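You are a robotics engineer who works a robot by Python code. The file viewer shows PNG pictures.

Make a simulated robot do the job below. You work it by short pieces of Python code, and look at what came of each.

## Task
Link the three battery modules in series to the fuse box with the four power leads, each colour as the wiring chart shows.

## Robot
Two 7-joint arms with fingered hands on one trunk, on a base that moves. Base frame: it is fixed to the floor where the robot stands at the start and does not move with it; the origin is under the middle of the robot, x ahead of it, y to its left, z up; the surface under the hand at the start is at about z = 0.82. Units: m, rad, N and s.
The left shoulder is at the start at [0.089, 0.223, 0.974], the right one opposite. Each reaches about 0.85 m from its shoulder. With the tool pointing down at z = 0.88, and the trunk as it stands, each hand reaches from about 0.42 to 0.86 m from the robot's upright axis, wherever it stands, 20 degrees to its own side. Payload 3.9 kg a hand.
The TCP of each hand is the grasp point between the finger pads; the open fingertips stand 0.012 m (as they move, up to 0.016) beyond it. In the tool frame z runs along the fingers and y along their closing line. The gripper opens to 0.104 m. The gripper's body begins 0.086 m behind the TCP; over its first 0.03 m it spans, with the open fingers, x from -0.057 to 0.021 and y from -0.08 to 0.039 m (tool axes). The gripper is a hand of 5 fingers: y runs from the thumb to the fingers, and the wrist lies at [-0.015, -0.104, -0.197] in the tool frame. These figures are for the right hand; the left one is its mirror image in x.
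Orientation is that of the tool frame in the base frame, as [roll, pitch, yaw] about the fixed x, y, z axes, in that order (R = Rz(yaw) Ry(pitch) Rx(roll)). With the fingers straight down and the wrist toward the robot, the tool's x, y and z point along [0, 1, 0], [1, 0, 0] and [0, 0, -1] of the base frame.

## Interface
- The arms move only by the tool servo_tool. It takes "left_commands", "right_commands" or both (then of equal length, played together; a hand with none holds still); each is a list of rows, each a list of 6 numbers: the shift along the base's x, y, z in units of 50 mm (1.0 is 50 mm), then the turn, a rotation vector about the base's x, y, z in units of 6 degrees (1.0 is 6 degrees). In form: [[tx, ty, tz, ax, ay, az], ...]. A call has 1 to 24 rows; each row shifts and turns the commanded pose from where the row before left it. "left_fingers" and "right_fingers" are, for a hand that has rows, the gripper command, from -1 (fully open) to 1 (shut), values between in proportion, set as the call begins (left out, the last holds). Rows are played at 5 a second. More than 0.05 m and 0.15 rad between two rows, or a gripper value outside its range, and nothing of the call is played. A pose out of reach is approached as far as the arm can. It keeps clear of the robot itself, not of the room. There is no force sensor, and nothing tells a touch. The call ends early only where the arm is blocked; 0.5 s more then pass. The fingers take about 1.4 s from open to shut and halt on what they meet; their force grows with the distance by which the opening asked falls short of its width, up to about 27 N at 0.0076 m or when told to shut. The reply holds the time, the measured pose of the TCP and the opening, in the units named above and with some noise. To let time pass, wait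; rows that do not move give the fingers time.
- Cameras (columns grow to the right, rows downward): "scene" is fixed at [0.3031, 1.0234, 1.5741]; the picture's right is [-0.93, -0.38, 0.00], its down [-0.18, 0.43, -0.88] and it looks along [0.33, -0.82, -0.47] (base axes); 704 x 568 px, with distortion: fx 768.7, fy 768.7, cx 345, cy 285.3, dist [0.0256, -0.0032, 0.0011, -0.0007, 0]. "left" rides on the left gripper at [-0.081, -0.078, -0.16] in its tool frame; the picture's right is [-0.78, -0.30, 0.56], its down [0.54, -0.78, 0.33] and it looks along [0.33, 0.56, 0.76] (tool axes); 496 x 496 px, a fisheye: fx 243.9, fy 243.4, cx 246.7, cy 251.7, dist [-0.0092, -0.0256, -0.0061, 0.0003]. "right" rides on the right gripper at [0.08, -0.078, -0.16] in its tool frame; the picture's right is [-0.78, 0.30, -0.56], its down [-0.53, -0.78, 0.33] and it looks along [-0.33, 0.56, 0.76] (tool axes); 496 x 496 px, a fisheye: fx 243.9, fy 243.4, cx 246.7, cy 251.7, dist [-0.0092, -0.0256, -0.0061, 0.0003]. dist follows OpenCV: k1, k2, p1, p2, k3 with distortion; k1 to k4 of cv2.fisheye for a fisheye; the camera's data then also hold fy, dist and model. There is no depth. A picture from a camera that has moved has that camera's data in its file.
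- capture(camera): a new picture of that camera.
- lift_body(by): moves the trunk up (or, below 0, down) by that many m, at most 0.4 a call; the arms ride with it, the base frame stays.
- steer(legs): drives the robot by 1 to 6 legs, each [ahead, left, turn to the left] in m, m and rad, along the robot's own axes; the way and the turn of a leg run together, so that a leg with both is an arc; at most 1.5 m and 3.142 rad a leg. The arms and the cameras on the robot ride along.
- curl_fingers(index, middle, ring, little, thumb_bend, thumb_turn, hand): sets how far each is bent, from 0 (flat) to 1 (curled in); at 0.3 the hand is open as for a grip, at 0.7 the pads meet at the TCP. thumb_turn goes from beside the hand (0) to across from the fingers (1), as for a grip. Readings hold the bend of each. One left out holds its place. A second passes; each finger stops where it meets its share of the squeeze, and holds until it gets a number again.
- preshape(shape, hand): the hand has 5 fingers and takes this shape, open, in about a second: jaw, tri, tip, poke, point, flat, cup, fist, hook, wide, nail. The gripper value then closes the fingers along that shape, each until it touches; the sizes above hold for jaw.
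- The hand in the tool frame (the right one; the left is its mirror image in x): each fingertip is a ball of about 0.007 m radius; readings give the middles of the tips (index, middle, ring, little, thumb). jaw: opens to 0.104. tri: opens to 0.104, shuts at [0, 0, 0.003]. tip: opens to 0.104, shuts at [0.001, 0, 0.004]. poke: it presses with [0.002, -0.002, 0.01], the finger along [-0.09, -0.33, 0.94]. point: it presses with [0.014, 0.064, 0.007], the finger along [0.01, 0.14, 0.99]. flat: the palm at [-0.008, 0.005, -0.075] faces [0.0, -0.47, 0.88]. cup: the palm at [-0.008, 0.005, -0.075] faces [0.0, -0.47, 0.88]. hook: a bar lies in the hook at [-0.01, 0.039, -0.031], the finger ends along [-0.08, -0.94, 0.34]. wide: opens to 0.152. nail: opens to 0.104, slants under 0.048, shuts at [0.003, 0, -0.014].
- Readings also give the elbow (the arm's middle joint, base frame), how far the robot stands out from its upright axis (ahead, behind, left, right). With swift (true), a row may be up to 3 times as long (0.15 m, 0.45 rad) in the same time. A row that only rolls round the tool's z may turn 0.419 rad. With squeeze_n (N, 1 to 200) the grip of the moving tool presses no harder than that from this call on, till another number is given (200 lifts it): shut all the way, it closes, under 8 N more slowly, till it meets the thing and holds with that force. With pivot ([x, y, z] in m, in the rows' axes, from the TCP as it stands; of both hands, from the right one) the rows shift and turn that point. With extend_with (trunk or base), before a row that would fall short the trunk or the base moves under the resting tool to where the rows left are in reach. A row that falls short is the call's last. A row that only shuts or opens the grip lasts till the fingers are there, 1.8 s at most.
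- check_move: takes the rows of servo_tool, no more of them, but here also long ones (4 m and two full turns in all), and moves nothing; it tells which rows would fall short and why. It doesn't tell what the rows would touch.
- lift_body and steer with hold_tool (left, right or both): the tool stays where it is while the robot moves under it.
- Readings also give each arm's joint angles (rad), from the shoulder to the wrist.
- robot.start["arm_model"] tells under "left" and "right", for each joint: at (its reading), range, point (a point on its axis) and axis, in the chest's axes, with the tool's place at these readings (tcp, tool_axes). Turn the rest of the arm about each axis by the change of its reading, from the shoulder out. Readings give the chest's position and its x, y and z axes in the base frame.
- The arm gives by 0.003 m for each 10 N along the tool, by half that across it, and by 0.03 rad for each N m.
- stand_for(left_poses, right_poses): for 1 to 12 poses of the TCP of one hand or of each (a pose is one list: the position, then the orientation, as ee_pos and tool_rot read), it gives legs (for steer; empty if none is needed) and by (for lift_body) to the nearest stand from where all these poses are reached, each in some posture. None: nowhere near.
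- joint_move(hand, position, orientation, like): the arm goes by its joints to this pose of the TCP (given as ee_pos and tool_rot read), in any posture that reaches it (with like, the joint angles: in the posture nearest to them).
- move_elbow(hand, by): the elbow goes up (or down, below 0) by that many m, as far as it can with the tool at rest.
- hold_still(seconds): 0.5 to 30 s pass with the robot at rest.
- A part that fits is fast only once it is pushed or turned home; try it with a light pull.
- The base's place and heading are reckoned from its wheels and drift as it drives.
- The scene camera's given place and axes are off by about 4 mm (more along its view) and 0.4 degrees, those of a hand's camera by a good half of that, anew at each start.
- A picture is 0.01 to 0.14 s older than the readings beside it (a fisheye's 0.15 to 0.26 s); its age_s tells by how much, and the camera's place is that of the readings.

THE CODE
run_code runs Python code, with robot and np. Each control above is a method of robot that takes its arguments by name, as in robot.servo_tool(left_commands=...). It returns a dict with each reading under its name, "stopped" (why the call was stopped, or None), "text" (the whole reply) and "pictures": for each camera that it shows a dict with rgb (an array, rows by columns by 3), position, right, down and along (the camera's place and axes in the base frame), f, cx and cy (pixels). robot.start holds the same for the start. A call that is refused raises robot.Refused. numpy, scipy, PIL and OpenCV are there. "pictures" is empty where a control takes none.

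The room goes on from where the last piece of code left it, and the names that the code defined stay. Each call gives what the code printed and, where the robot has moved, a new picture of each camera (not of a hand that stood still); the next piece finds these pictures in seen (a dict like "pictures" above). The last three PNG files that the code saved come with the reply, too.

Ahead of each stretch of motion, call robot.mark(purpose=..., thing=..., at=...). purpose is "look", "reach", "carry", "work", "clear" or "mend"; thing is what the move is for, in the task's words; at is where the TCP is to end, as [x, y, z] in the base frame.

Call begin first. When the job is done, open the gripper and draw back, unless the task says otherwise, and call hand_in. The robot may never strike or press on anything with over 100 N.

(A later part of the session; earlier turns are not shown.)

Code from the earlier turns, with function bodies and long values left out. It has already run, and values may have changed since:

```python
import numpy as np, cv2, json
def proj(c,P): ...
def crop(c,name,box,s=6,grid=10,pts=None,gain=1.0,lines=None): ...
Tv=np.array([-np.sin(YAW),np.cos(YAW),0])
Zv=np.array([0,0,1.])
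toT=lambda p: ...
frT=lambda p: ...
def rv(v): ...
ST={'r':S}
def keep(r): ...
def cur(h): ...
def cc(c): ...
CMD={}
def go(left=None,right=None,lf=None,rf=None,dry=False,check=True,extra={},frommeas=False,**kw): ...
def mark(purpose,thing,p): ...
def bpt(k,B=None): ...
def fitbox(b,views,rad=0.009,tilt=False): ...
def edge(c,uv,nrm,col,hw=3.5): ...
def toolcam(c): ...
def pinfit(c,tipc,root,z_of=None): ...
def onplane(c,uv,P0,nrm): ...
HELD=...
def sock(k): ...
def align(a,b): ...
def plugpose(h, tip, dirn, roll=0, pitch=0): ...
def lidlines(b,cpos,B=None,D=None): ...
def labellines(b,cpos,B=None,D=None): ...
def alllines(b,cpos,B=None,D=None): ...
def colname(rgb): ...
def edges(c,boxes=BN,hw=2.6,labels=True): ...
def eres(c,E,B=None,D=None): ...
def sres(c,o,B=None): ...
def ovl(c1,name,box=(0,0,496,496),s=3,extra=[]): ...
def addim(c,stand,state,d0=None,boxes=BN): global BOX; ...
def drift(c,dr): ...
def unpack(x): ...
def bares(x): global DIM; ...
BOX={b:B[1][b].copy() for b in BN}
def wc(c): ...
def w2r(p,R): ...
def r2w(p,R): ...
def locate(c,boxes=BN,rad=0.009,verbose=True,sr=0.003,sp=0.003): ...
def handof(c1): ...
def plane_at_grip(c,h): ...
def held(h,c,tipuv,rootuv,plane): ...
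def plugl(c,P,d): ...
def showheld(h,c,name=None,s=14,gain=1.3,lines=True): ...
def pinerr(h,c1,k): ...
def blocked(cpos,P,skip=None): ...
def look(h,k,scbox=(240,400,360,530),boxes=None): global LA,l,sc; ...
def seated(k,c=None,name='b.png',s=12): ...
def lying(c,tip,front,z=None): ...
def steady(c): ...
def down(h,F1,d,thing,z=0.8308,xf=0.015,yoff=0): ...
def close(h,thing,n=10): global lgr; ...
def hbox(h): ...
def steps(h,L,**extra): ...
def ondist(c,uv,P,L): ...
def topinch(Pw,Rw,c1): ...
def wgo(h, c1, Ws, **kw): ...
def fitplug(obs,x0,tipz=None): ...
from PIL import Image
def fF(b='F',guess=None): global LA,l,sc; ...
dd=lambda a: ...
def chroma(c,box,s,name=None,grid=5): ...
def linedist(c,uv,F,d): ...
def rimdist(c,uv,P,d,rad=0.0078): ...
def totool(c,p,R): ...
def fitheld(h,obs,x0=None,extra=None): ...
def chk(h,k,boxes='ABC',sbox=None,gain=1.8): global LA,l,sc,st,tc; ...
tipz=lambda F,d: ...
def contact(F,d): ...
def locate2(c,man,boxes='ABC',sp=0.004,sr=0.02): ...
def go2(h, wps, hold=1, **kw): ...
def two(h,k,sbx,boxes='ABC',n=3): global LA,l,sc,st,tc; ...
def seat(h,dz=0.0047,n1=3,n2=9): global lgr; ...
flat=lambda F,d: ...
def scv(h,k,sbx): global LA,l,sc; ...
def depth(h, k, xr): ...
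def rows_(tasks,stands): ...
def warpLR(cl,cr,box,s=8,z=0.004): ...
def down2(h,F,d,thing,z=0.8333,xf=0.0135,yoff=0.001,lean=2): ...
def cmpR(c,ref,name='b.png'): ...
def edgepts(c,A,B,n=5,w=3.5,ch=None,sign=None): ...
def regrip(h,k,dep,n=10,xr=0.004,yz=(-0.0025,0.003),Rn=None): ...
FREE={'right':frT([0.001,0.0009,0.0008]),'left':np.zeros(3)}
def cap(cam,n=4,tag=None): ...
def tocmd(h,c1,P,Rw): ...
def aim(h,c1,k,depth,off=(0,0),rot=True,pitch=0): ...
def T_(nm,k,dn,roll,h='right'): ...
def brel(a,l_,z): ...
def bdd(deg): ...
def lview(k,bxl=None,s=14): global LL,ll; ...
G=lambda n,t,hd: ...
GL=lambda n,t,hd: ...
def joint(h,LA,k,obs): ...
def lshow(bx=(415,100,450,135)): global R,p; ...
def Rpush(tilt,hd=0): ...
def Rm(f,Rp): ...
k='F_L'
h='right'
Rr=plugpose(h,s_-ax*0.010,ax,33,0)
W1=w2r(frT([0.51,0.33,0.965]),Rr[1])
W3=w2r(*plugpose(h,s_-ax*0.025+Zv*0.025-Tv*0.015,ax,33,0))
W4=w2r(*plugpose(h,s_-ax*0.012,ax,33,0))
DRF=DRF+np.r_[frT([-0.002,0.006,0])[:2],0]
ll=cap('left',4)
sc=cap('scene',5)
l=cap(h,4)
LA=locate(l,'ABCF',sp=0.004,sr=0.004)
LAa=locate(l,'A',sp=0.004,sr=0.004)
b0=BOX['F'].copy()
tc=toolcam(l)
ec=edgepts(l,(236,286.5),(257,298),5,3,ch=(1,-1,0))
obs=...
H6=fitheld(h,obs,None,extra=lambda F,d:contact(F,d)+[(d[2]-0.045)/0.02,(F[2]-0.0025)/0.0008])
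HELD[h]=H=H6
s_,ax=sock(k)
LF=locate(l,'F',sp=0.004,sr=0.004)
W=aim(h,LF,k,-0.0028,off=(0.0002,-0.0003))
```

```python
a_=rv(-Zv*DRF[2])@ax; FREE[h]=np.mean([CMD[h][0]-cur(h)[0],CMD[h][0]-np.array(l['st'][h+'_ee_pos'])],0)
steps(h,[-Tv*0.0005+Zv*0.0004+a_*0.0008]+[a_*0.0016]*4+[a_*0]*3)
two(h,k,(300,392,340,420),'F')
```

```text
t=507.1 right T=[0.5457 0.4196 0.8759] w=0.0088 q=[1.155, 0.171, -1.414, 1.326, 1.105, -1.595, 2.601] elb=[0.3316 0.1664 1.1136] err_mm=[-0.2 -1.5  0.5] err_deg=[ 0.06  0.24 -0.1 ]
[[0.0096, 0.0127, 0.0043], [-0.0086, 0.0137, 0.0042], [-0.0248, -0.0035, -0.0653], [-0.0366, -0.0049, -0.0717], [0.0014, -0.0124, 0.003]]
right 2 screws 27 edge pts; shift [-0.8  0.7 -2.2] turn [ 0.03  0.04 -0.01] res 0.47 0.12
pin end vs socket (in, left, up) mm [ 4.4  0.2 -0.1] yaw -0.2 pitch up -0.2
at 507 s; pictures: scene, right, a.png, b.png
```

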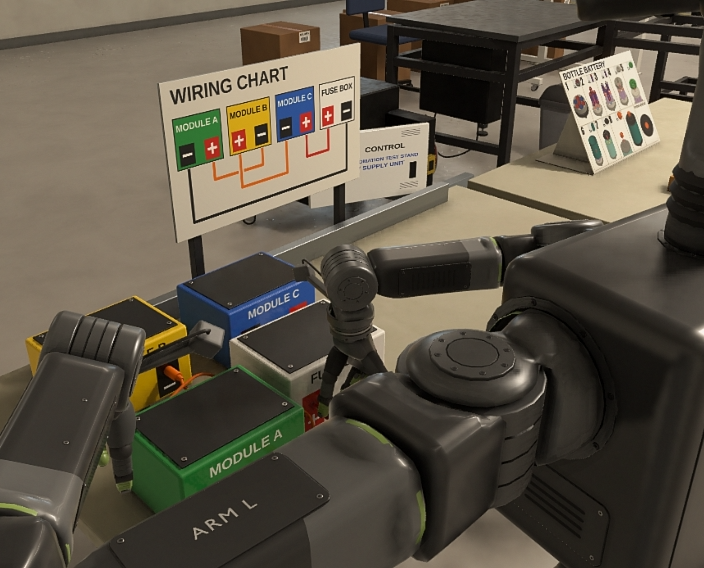

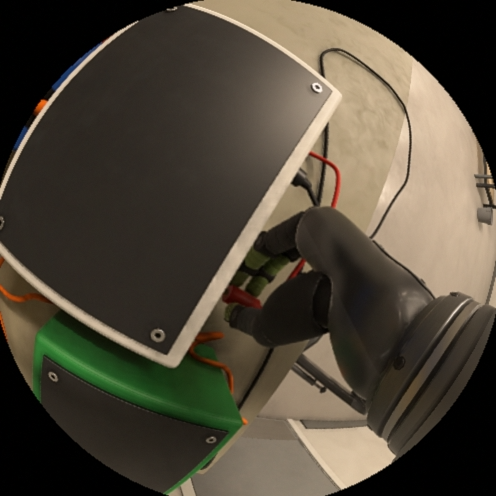

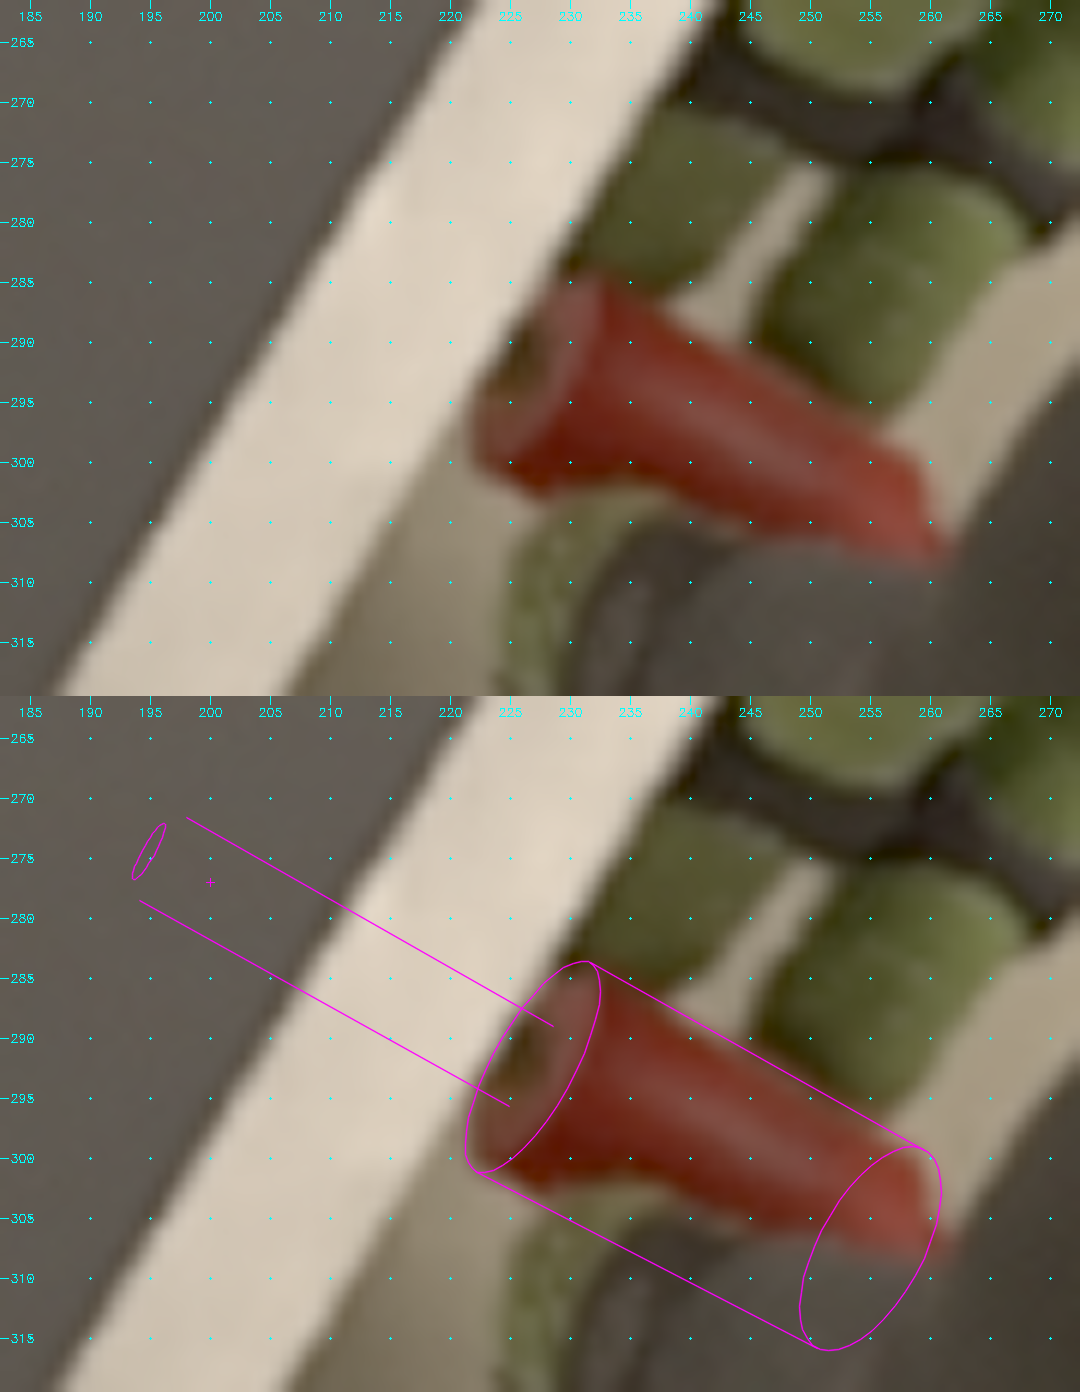

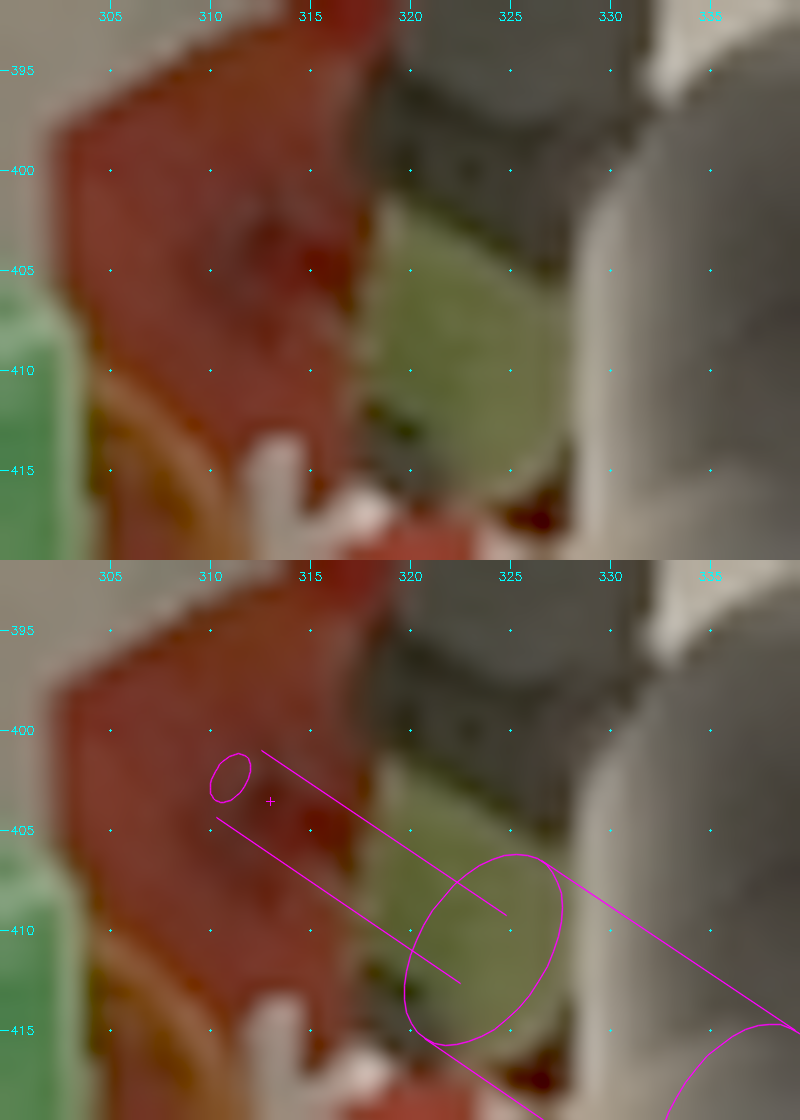

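```python
steps(h,[a_*0.0022]*6+[a_*0]*2,squeeze_n=13)
two(h,k,(300,392,340,420),'F'); print('lag',toT(CMD[h][0]-FREE[h]-cur(h)[0])*1000)
```

```text
t=508.8 right T=[0.558 0.419 0.875] w=0.0097 q=[1.164, 0.145, -1.408, 1.257, 1.108, -1.587, 2.56] elb=[0.3361 0.1712 1.1166] err_mm=[-1.1 -1.5 -0.4] err_deg=[ 0.06  0.24 -0.15]
[[0.0087, 0.0115, 0.0039], [-0.0084, 0.0119, 0.0037], [-0.0248, -0.0035, -0.0653], [-0.0366, -0.0049, -0.0717], [-0.0005, -0.0129, 0.003]]
right 3 screws 37 edge pts; shift [ 0.2 -0.4 -1.2] turn [ 0.12 -0.07  0.11] res 0.43 0.16
pin end vs socket (in, left, up) mm [16.4  0.1 -0.8] yaw -0.2 pitch up -0.2
lag [ 0.885   0.5923 -1.6   ]
at 509 s; pictures: scene, right, a.png, b.png
```

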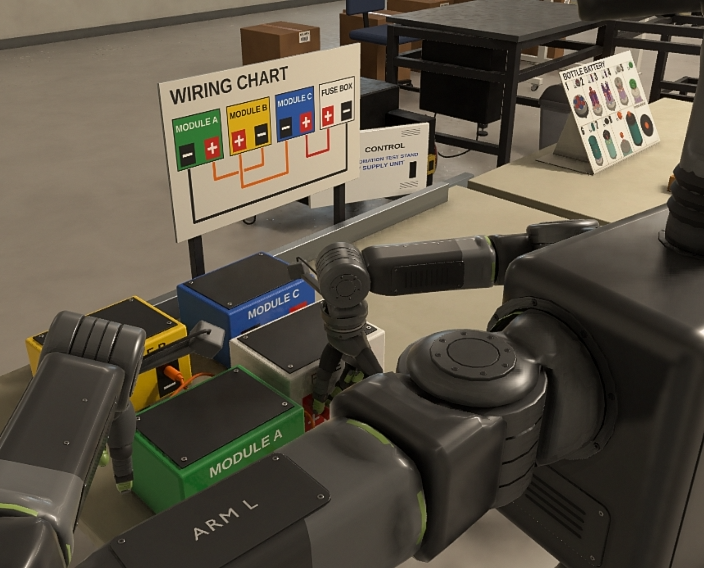

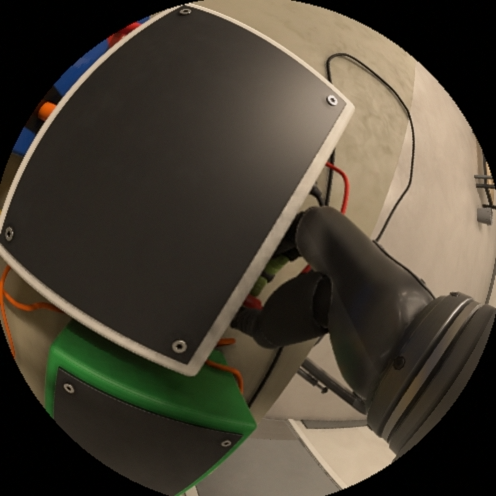

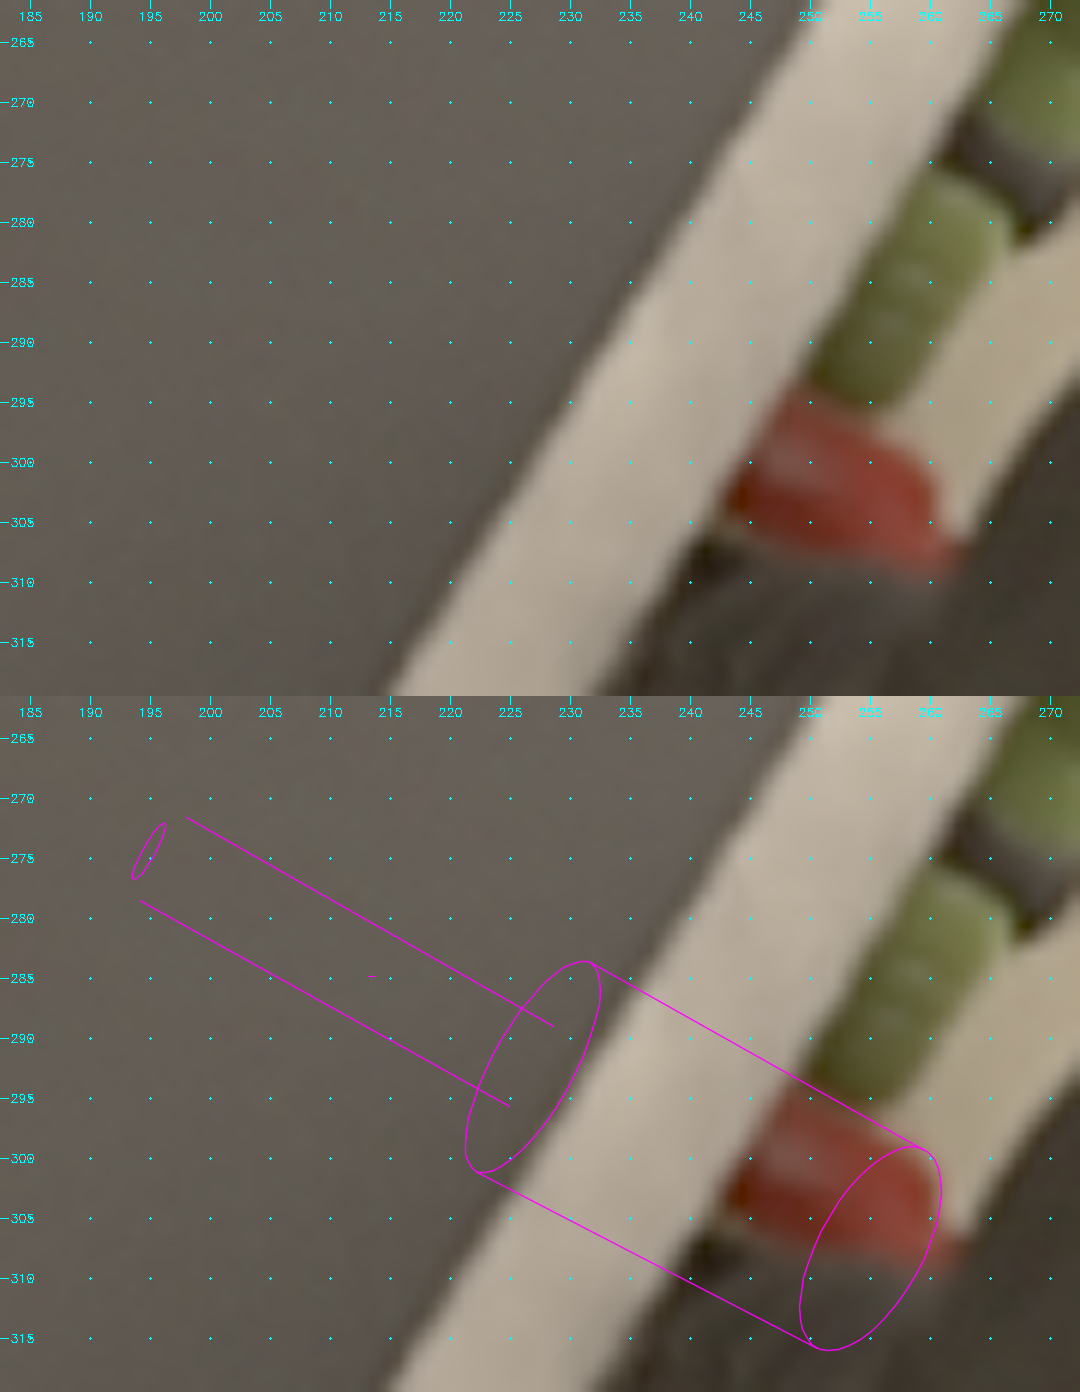

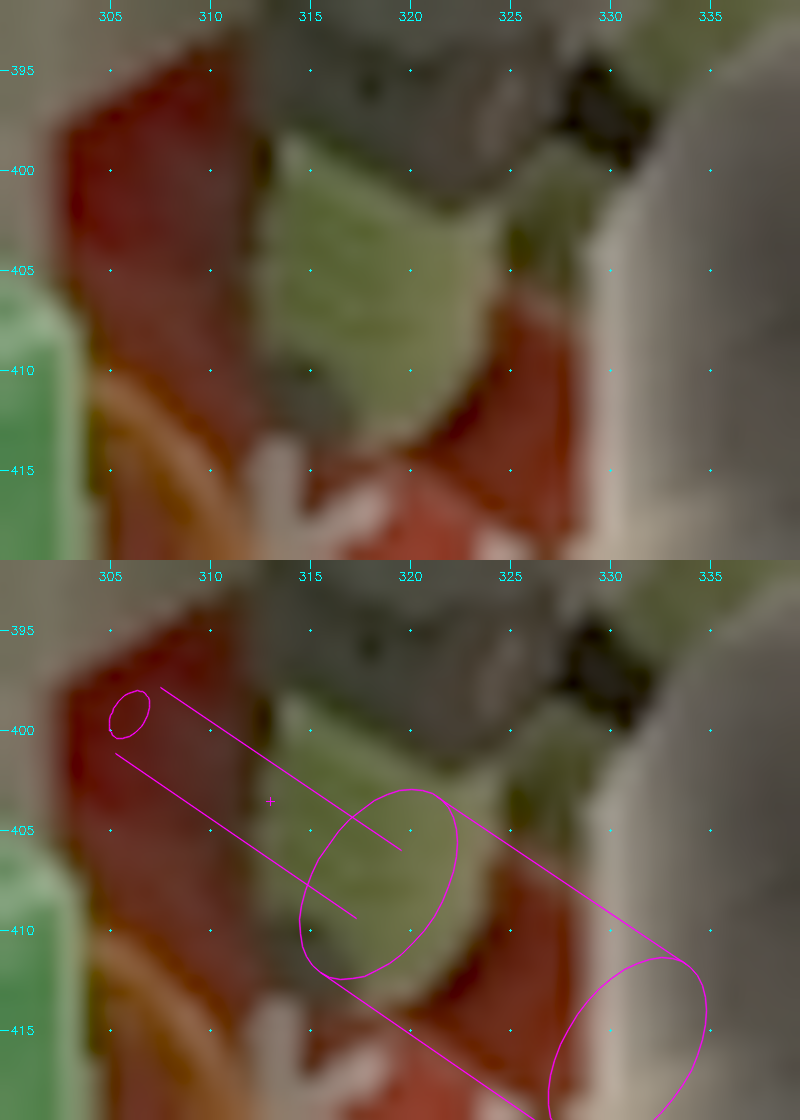

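```python
regrip(h,k,0.0165,xr=0.0035,yz=(-0.001,0.0027))
two(h,k,None,'F'); depth(h,k,0.004); s1,a1=sock(k)
crop(l,'a.png',(200,262,290,330),12,5,gain=1.6,lines=plugl(LA,s1-a1*0.0125,a1))
print('lag',toT(CMD[h][0]-FREE[h]-cur(h)[0])*1000)
```

```text
lag [ 0.885   0.5923 -1.6   ] move [-13.5607  -0.5862   2.085 ]
t=511.3 right T=[0.5444 0.4169 0.8764] w=0.0286 q=[1.171, 0.18, -1.428, 1.337, 1.122, -1.592, 2.609] elb=[0.3337 0.1604 1.1146] err_mm=[-1.2 -3.  -1.1] err_deg=[ 0.11  0.12 -0.04]
t=513.2 right T=[0.5441 0.4174 0.8776] w=0.0023 q=[1.171, 0.18, -1.428, 1.337, 1.124, -1.593, 2.611] elb=[0.3337 0.1604 1.1146] err_mm=[-1.5 -2.5  0.1] err_deg=[-0.06  0.19 -0.27]
[[0.0099, 0.0106, 0.0047], [-0.009, 0.0074, 0.0036], [-0.025, -0.0066, -0.0611], [-0.0359, -0.0073, -0.0673], [0.0001, -0.0114, 0.0026]]
right 2 screws 27 edge pts; shift [ 0.6 -0.7 -1.4] turn [-0.03 -0.03  0.1 ] res 0.46 0.09
pin end vs socket (in, left, up) mm [ 3.4 -2.6  2.5] yaw -0.4 pitch up -0.2
TCP [0.5422 0.4229 0.8762] depth mm 15.5
lag [ 1.2865  1.5936 -2.115 ]
at 513 s; pictures: scene, right, a.png
```

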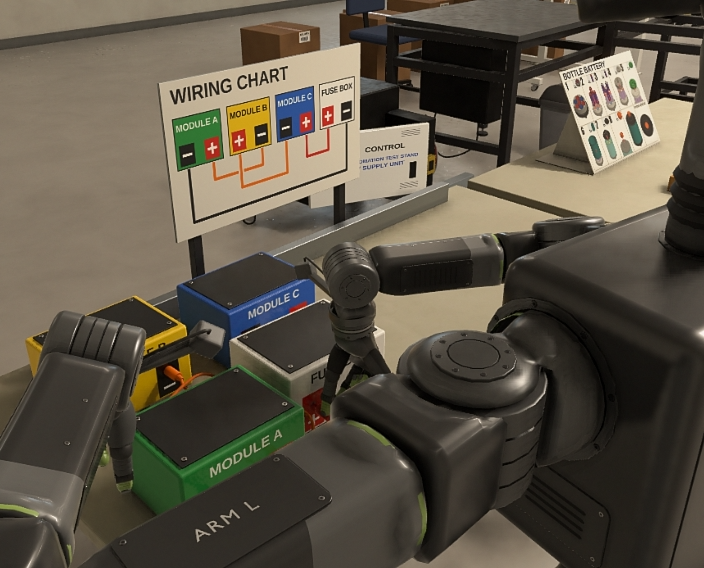

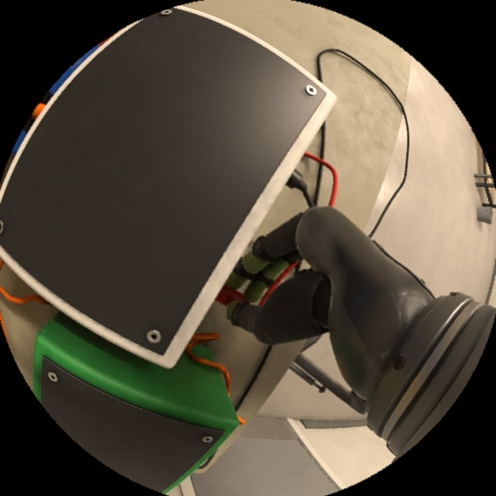

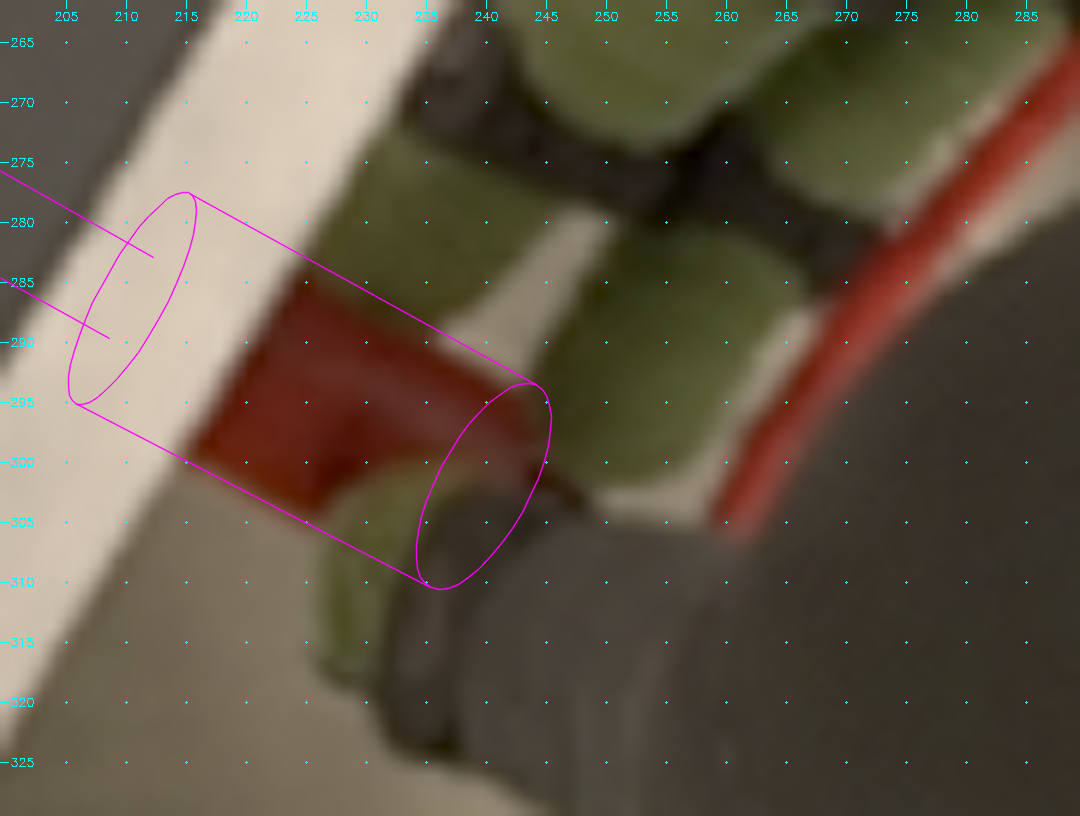

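```python
mark('work','press red plug home in fuse box +',CMD[h][0]+a_*0.02)
steps(h,[a_*0.0018+Zv*0.00008]*10+[a_*0]*2,squeeze_n=13)
two(h,k,None,'F'); depth(h,k,0.004); print('lag',toT(CMD[h][0]-FREE[h]-cur(h)[0])*1000)
crop(l,'a.png',(200,262,290,330),12,5,gain=1.6,lines=plugl(LA,s1,a1))
b0=BOX['F'].copy(); fitbox('F',[cc(sc)]); BOX['F']=b0
```

```text
t=515.7 right T=[0.5561 0.4191 0.8786] w=0.0033 q=[1.182, 0.143, -1.417, 1.246, 1.136, -1.59, 2.553] elb=[0.3379 0.1729 1.121 ] err_mm=[-7.5 -0.   0.3] err_deg=[0.17 0.81 0.02]
[[0.0093, 0.0112, 0.0048], [-0.0108, 0.0087, 0.0029], [-0.0252, -0.0057, -0.0598], [-0.0363, -0.0086, -0.0658], [-0.001, -0.0106, 0.0029]]
right 3 screws 36 edge pts; shift [-2.9 -1.3 -1.6] turn [ 0.1  -0.02  0.87] res 0.43 0.16
pin end vs socket (in, left, up) mm [11.8 -2.2  2.8] yaw 0.8 pitch up -0.8
TCP [0.5507 0.4221 0.877 ] depth mm 24.0
lag [ 7.273  -0.9019 -2.315 ]
F: centre [0.6539 0.3671] moved [-30.  -13.3] mm turned -3.56 tilt 0.0 [3] rms 0.1450867829260662
at 516 s; pictures: scene, right, a.png
```

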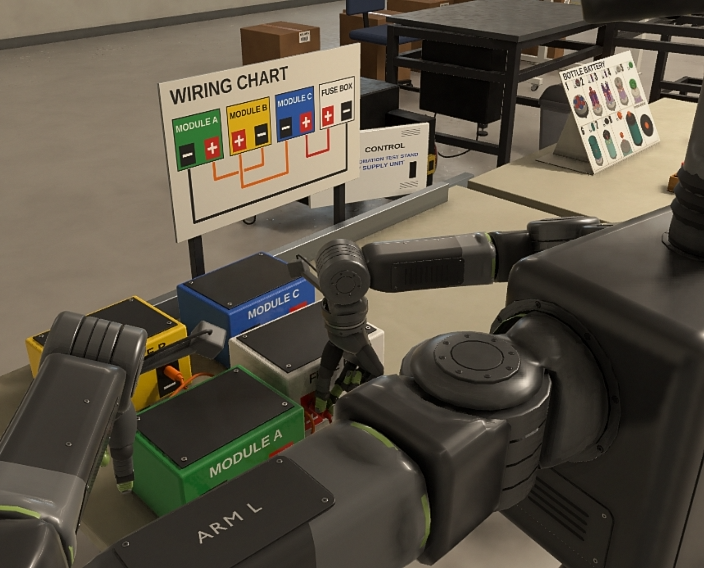

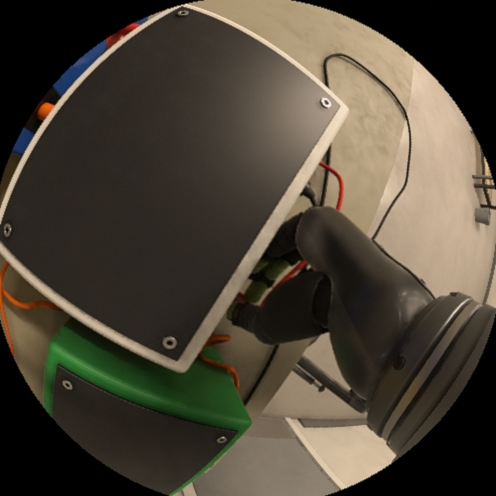

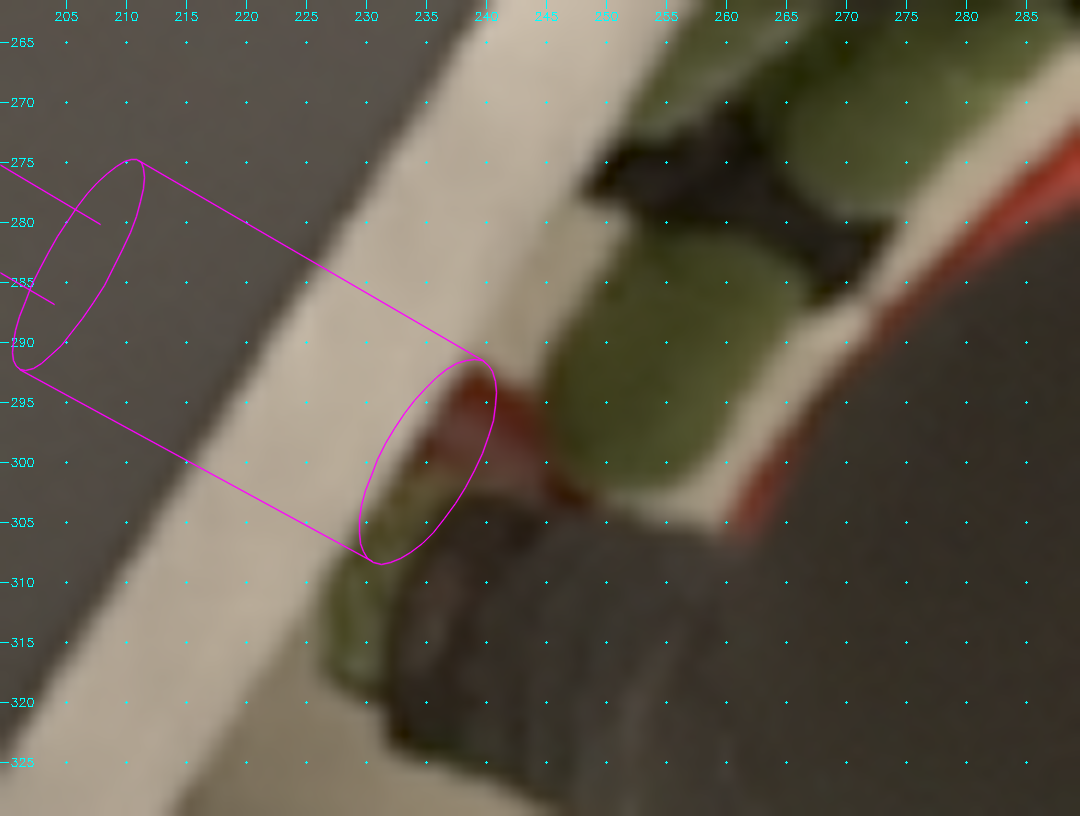

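```python
fitbox('F',[cc(sc)]); s1,a1=sock(k); a_=rv(-Zv*DRF[2])@a1
steps(h,[Zv*0.0009+Tv*0.0007]*2+[a_*0.00125]*4+[a_*0]*2)
sc=cap('scene',3); fitbox('F',[cc(sc)]); s1,a1=sock(k)
two(h,k,None,'F'); depth(h,k,0.004); print('lag',toT(CMD[h][0]-FREE[h]-cur(h)[0])*1000)
crop(l,'a.png',(200,262,290,330),12,5,gain=1.6,lines=plugl(LA,s1,a1))
```

```text
F: centre [0.6539 0.3671] moved [-30.  -13.3] mm turned -3.56 tilt 0.0 [3] rms 0.1450867829260662
t=517.4 right T=[0.5613 0.4175 0.8799] w=0.0033 q=[1.187, 0.133, -1.415, 1.223, 1.136, -1.59, 2.539] elb=[0.3404 0.1763 1.1222] err_mm=[-7.2 -2.7 -0.2] err_deg=[ 0.    0.88 -0.04]
F: centre [0.6539 0.3671] moved [-30.1 -13.3] mm turned -3.55 tilt 0.0 [3] rms 0.14314845434162293
[[0.0093, 0.0112, 0.0048], [-0.0108, 0.0087, 0.0029], [-0.0252, -0.0057, -0.0598], [-0.0363, -0.0086, -0.0658], [-0.001, -0.0106, 0.0029]]
right 4 screws 36 edge pts; shift [ 0.4 -0.2 -2.1] turn [ 0.   -0.02  0.07] res 0.4 0.16
pin end vs socket (in, left, up) mm [17.8 -2.   3.8] yaw 0.7 pitch up -0.8
TCP [0.5594 0.4235 0.8779] depth mm 30.0
lag [ 7.0403  1.7971 -1.815 ]
at 517 s; pictures: scene, right, a.png
```

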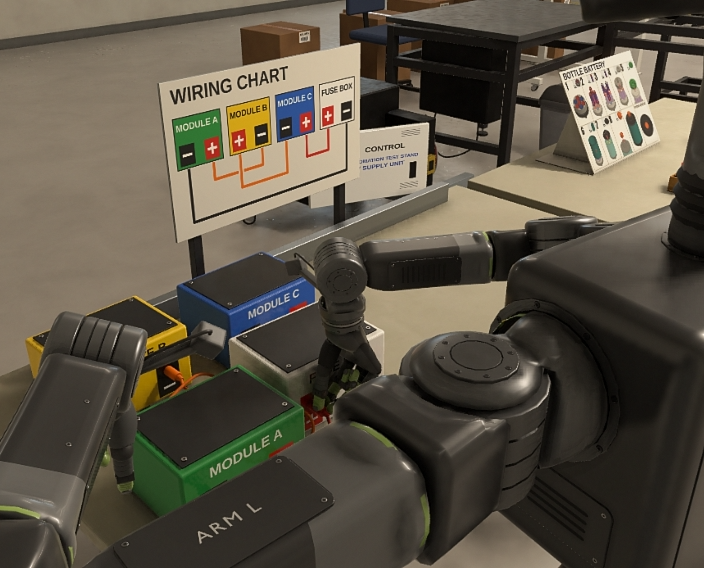

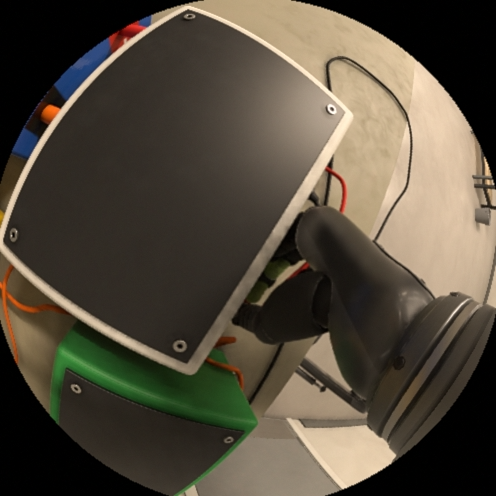

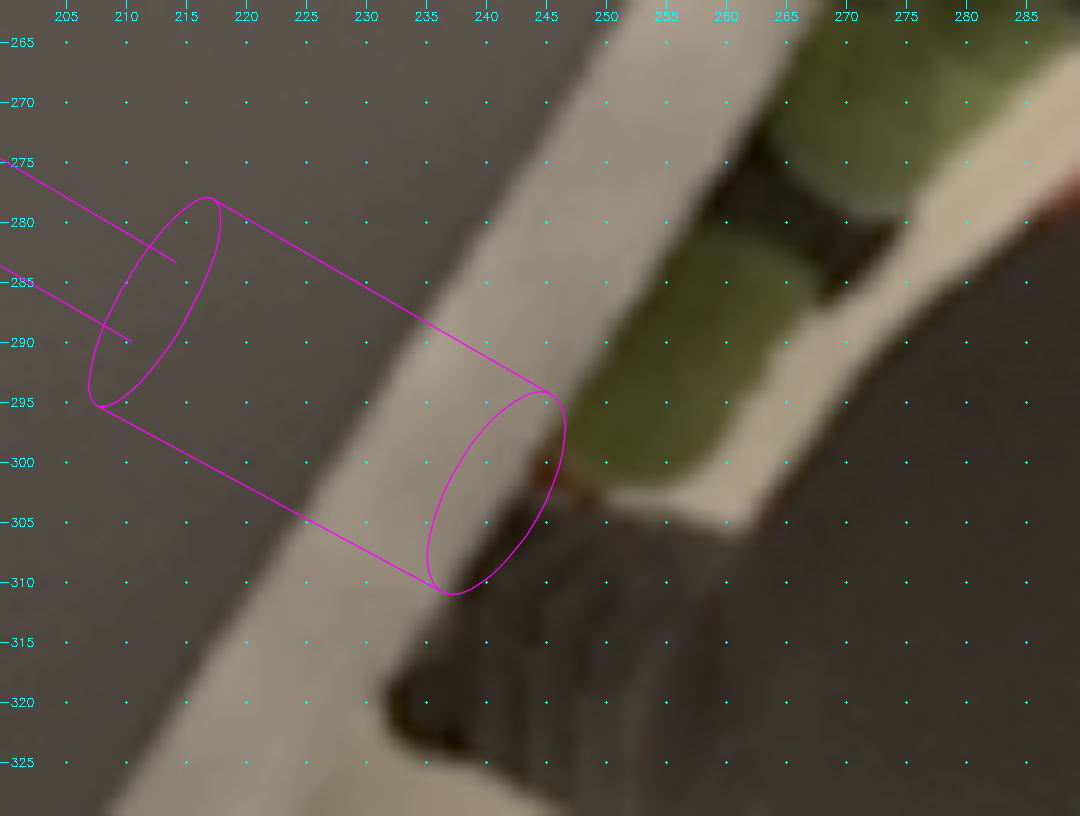

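```python
steps(h,[a_*0.001]*3+[a_*0]*2)
sc=cap('scene',3); fitbox('F',[cc(sc)]); s1,a1=sock(k)
two(h,k,None,'F'); depth(h,k,0.004); print('lag',toT(CMD[h][0]-FREE[h]-cur(h)[0])*1000)
crop(l,'a.png',(200,262,290,330),12,5,gain=1.6,lines=plugl(LA,s1,a1))
```

```text
t=518.5 right T=[0.5617 0.4174 0.8797] w=0.0035 q=[1.187, 0.126, -1.414, 1.204, 1.14, -1.59, 2.527] elb=[0.3425 0.1788 1.1234] err_mm=[-9.8 -2.6 -0.4] err_deg=[0.08 1.16 0.07]
F: centre [0.6539 0.3672] moved [-30.1 -13.2] mm turned -3.55 tilt 0.0 [3] rms 0.1659099060103807
[[0.0093, 0.0112, 0.0048], [-0.0108, 0.0087, 0.0029], [-0.0252, -0.0057, -0.0598], [-0.0363, -0.0086, -0.0658], [-0.001, -0.0106, 0.0029]]
right 4 screws 35 edge pts; shift [-0.3 -0.1 -0.6] turn [ 0.13 -0.06  0.09] res 0.43 0.15
pin end vs socket (in, left, up) mm [18.1 -1.9  3.7] yaw 0.9 pitch up -1.1
TCP [0.5597 0.4236 0.878 ] depth mm 30.3
lag [ 9.5881  1.6371 -1.615 ]
at 519 s; pictures: scene, a.png
```

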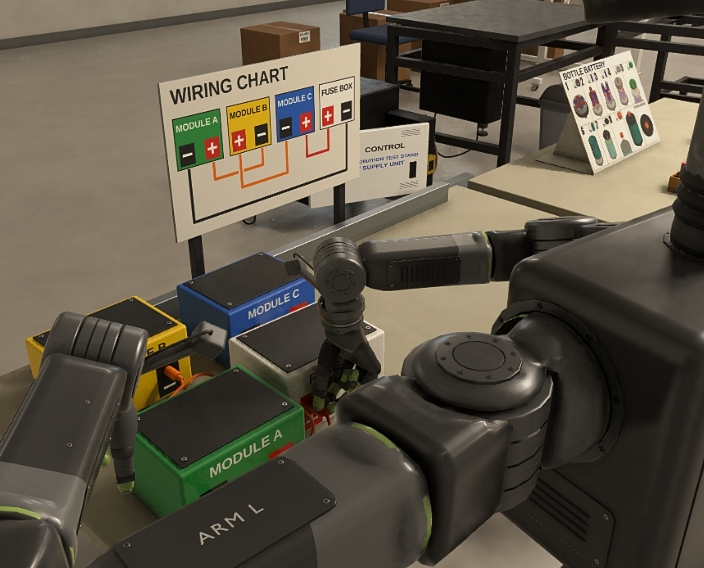

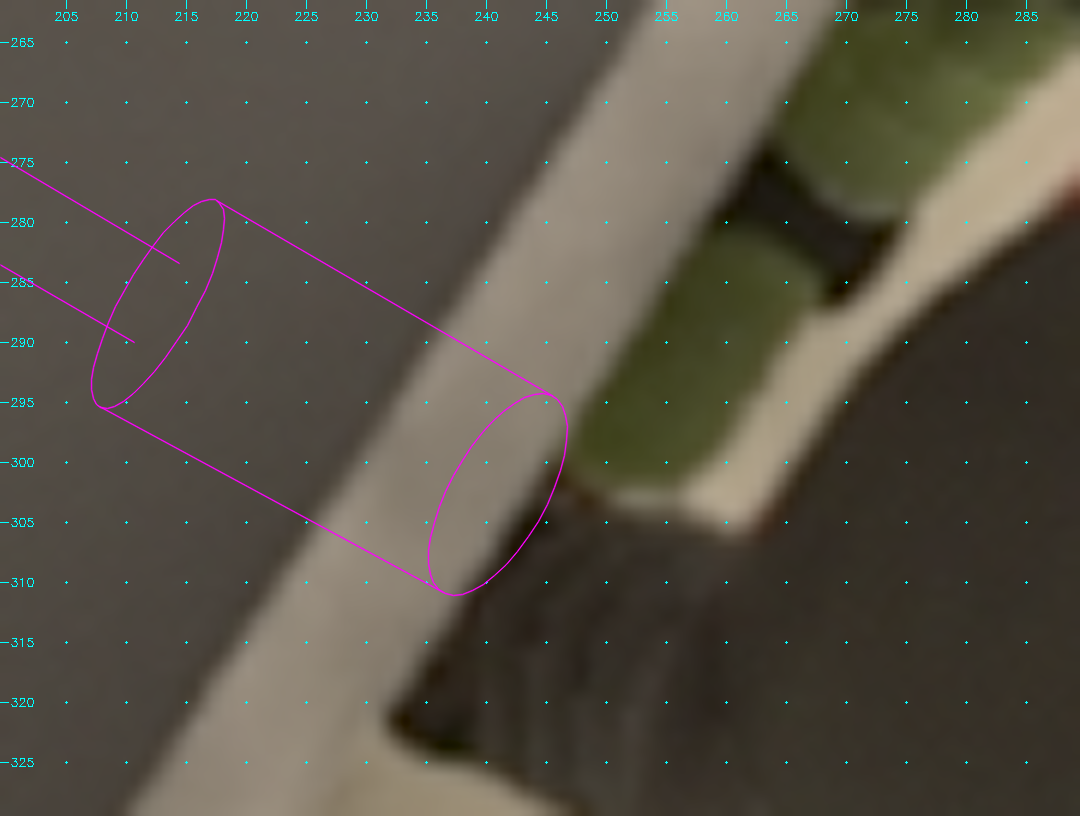

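```python
mark('work','light pull on red plug in fuse box +',CMD[h][0]-a_*0.015)
steps(h,[-a_*0.003]*5+[a_*0]*2)
two(h,k,None,'F'); depth(h,k,0.004); print('lag',toT(CMD[h][0]-FREE[h]-cur(h)[0])*1000)
crop(l,'a.png',(200,262,290,330),12,5,gain=1.6,lines=plugl(LA,s1,a1))
```

```text
t=520.2 right T=[0.5571 0.4169 0.8811] w=0.0035 q=[1.178, 0.154, -1.412, 1.276, 1.119, -1.593, 2.574] elb=[0.3398 0.1724 1.1183] err_mm=[ 0.5 -4.   1. ] err_deg=[ 0.16  0.   -0.21]
[[0.0094, 0.0098, 0.0049], [-0.01, 0.0059, 0.0022], [-0.0252, -0.0057, -0.0598], [-0.0363, -0.0086, -0.0658], [0.0008, -0.0088, 0.0026]]
right 4 screws 41 edge pts; shift [ 1.2 -0.5 -1.8] turn [-0.02 -0.09  0.05] res 0.56 0.16
pin end vs socket (in, left, up) mm [15.3 -2.6  5.4] yaw 0.4 pitch up 0.1
TCP [0.5568 0.4234 0.8789] depth mm 27.5
lag [-0.7274  3.1208 -3.015 ]
at 520 s; pictures: scene, right, a.png
```

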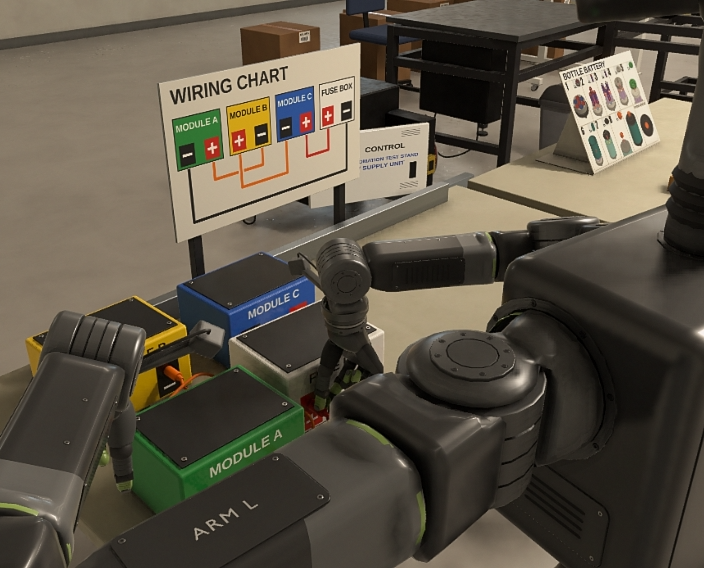

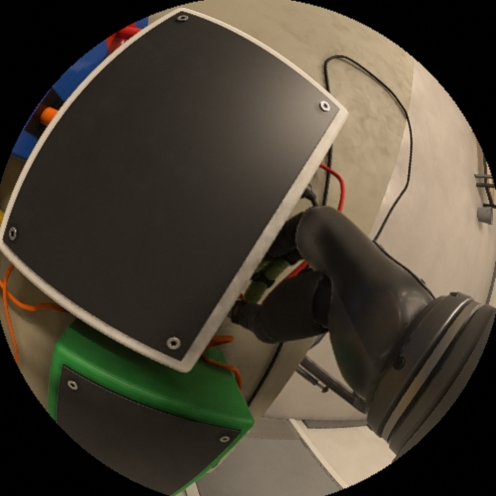

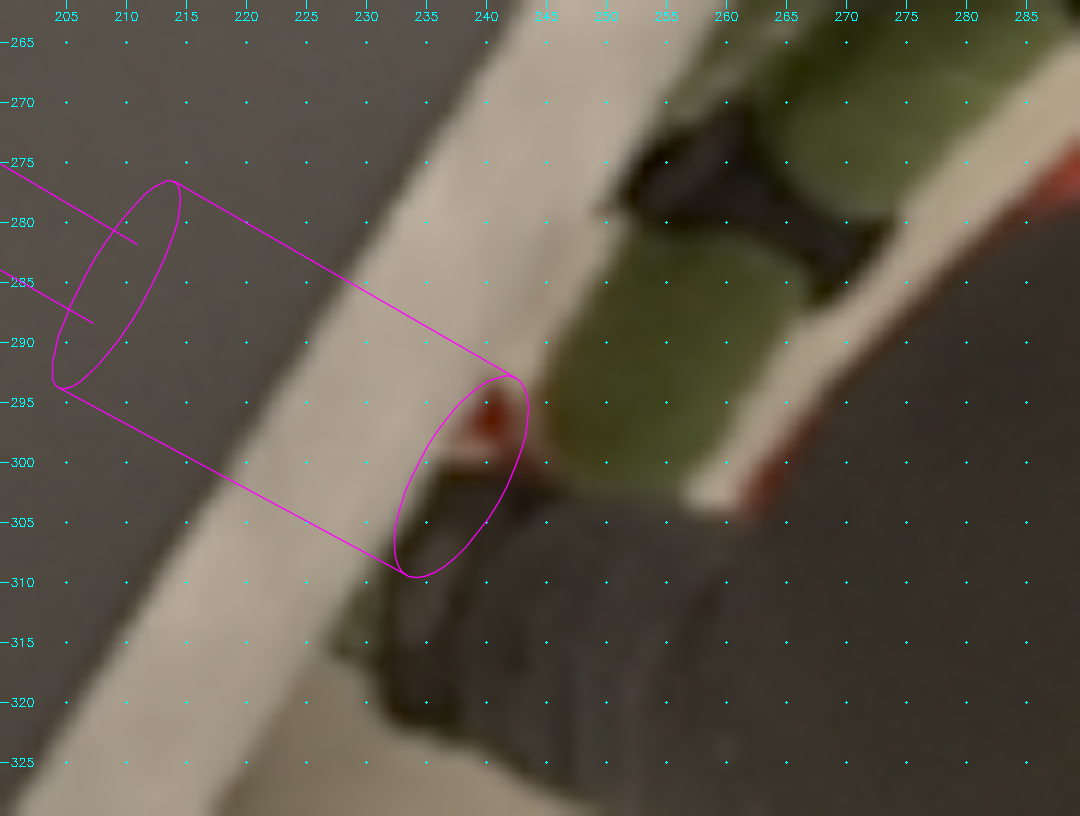

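```python
steps(h,[-a_*0.00125]*2+[a_*0]*1)
print('lag',toT(CMD[h][0]-FREE[h]-cur(h)[0])*1000,ST['r'][h+'_fingertips'])
p_,R_=CMD[h]
Wa=(p_-a_*0.003-R_[:,2]*0.035,R_); Wb=(p_-a_*0.095+Zv*0.07-Tv*0.025,R_)
go(right=[Wa,Wb],dry=True)
mark('clear','red plug in fuse box +',Wb[0])
keep(robot.servo_tool(right_commands=[[0]*6]*3,right_fingers=0.38))
go2(h,[Wa,Wb],hold=3,v=0.022,blend=0.015)
l=cap(h,5); sc=cap('scene',5); fitbox('F',[cc(sc)]); LA=locate(l,'F',sp=0.004,sr=0.004); s1,a1=sock(k)
def sv(c,k,s=12,r=26):
    s1,a1=sock(k); u=proj(c,s1-a1*0.014); bx=(u[0]-r,u[1]-r,u[0]+r,u[1]+r)
    return np.hstack([crop(c,None,bx,s,0,gain=1.5),crop(c,None,bx,s,0,gain=1.5,lines=plugl(c,s1,a1)[:2]+plugl(c,s1,a1)[4:6])])
Image.fromarray(sv(LA,'F_L')).save('a.png'); Image.fromarray(sv(cc(sc),'F_L',16,20)).save('b.png'); Image.fromarray(sv(LA,'F_R')).save('c.png')
```

```text
t=521.3 right T=[0.556  0.4169 0.8806] w=0.0042 q=[1.176, 0.161, -1.41, 1.293, 1.119, -1.597, 2.583] elb=[0.3364 0.1664 1.1188] err_mm=[ 1.9 -4.2  0.5] err_deg=[-0.02 -0.1  -0.5 ]
lag [-2.1454  3.2949 -2.515 ] [[0.0095, 0.0069, 0.0043], [-0.01, 0.0059, 0.0022], [-0.0252, -0.0057, -0.0598], [-0.0363, -0.0086, -0.0658], [0.0001, -0.0064, 0.0019]]
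6 rows; every row is in reach
right fingertips at the last pose, as now bent (base frame): [[0.584, 0.19, 0.943], [0.567, 0.198, 0.944], [0.542, 0.185, 1.003], [0.531, 0.188, 1.009], [0.58, 0.203, 0.952]]
t=525.2 right T=[0.4602 0.4017 0.9519] w=0.0319 q=[1.21, 0.36, -1.365, 1.817, 1.223, -1.78, 2.866] elb=[0.317  0.1062 1.1375] err_mm=[ 0.9 -0.5  1.8] err_deg=[ 0.11  0.18 -0.04]
F: centre [0.6537 0.3673] moved [-30.3 -13.1] mm turned -3.61 tilt 0.0 [4] rms 0.1799499292124066
right 2 screws 30 edge pts; shift [-0.1 -0.7 -0.5] turn [-0.09 -0.02 -0.1 ] res 0.45 0.08
at 525 s; pictures: scene, right, a.png, b.png, c.png
```

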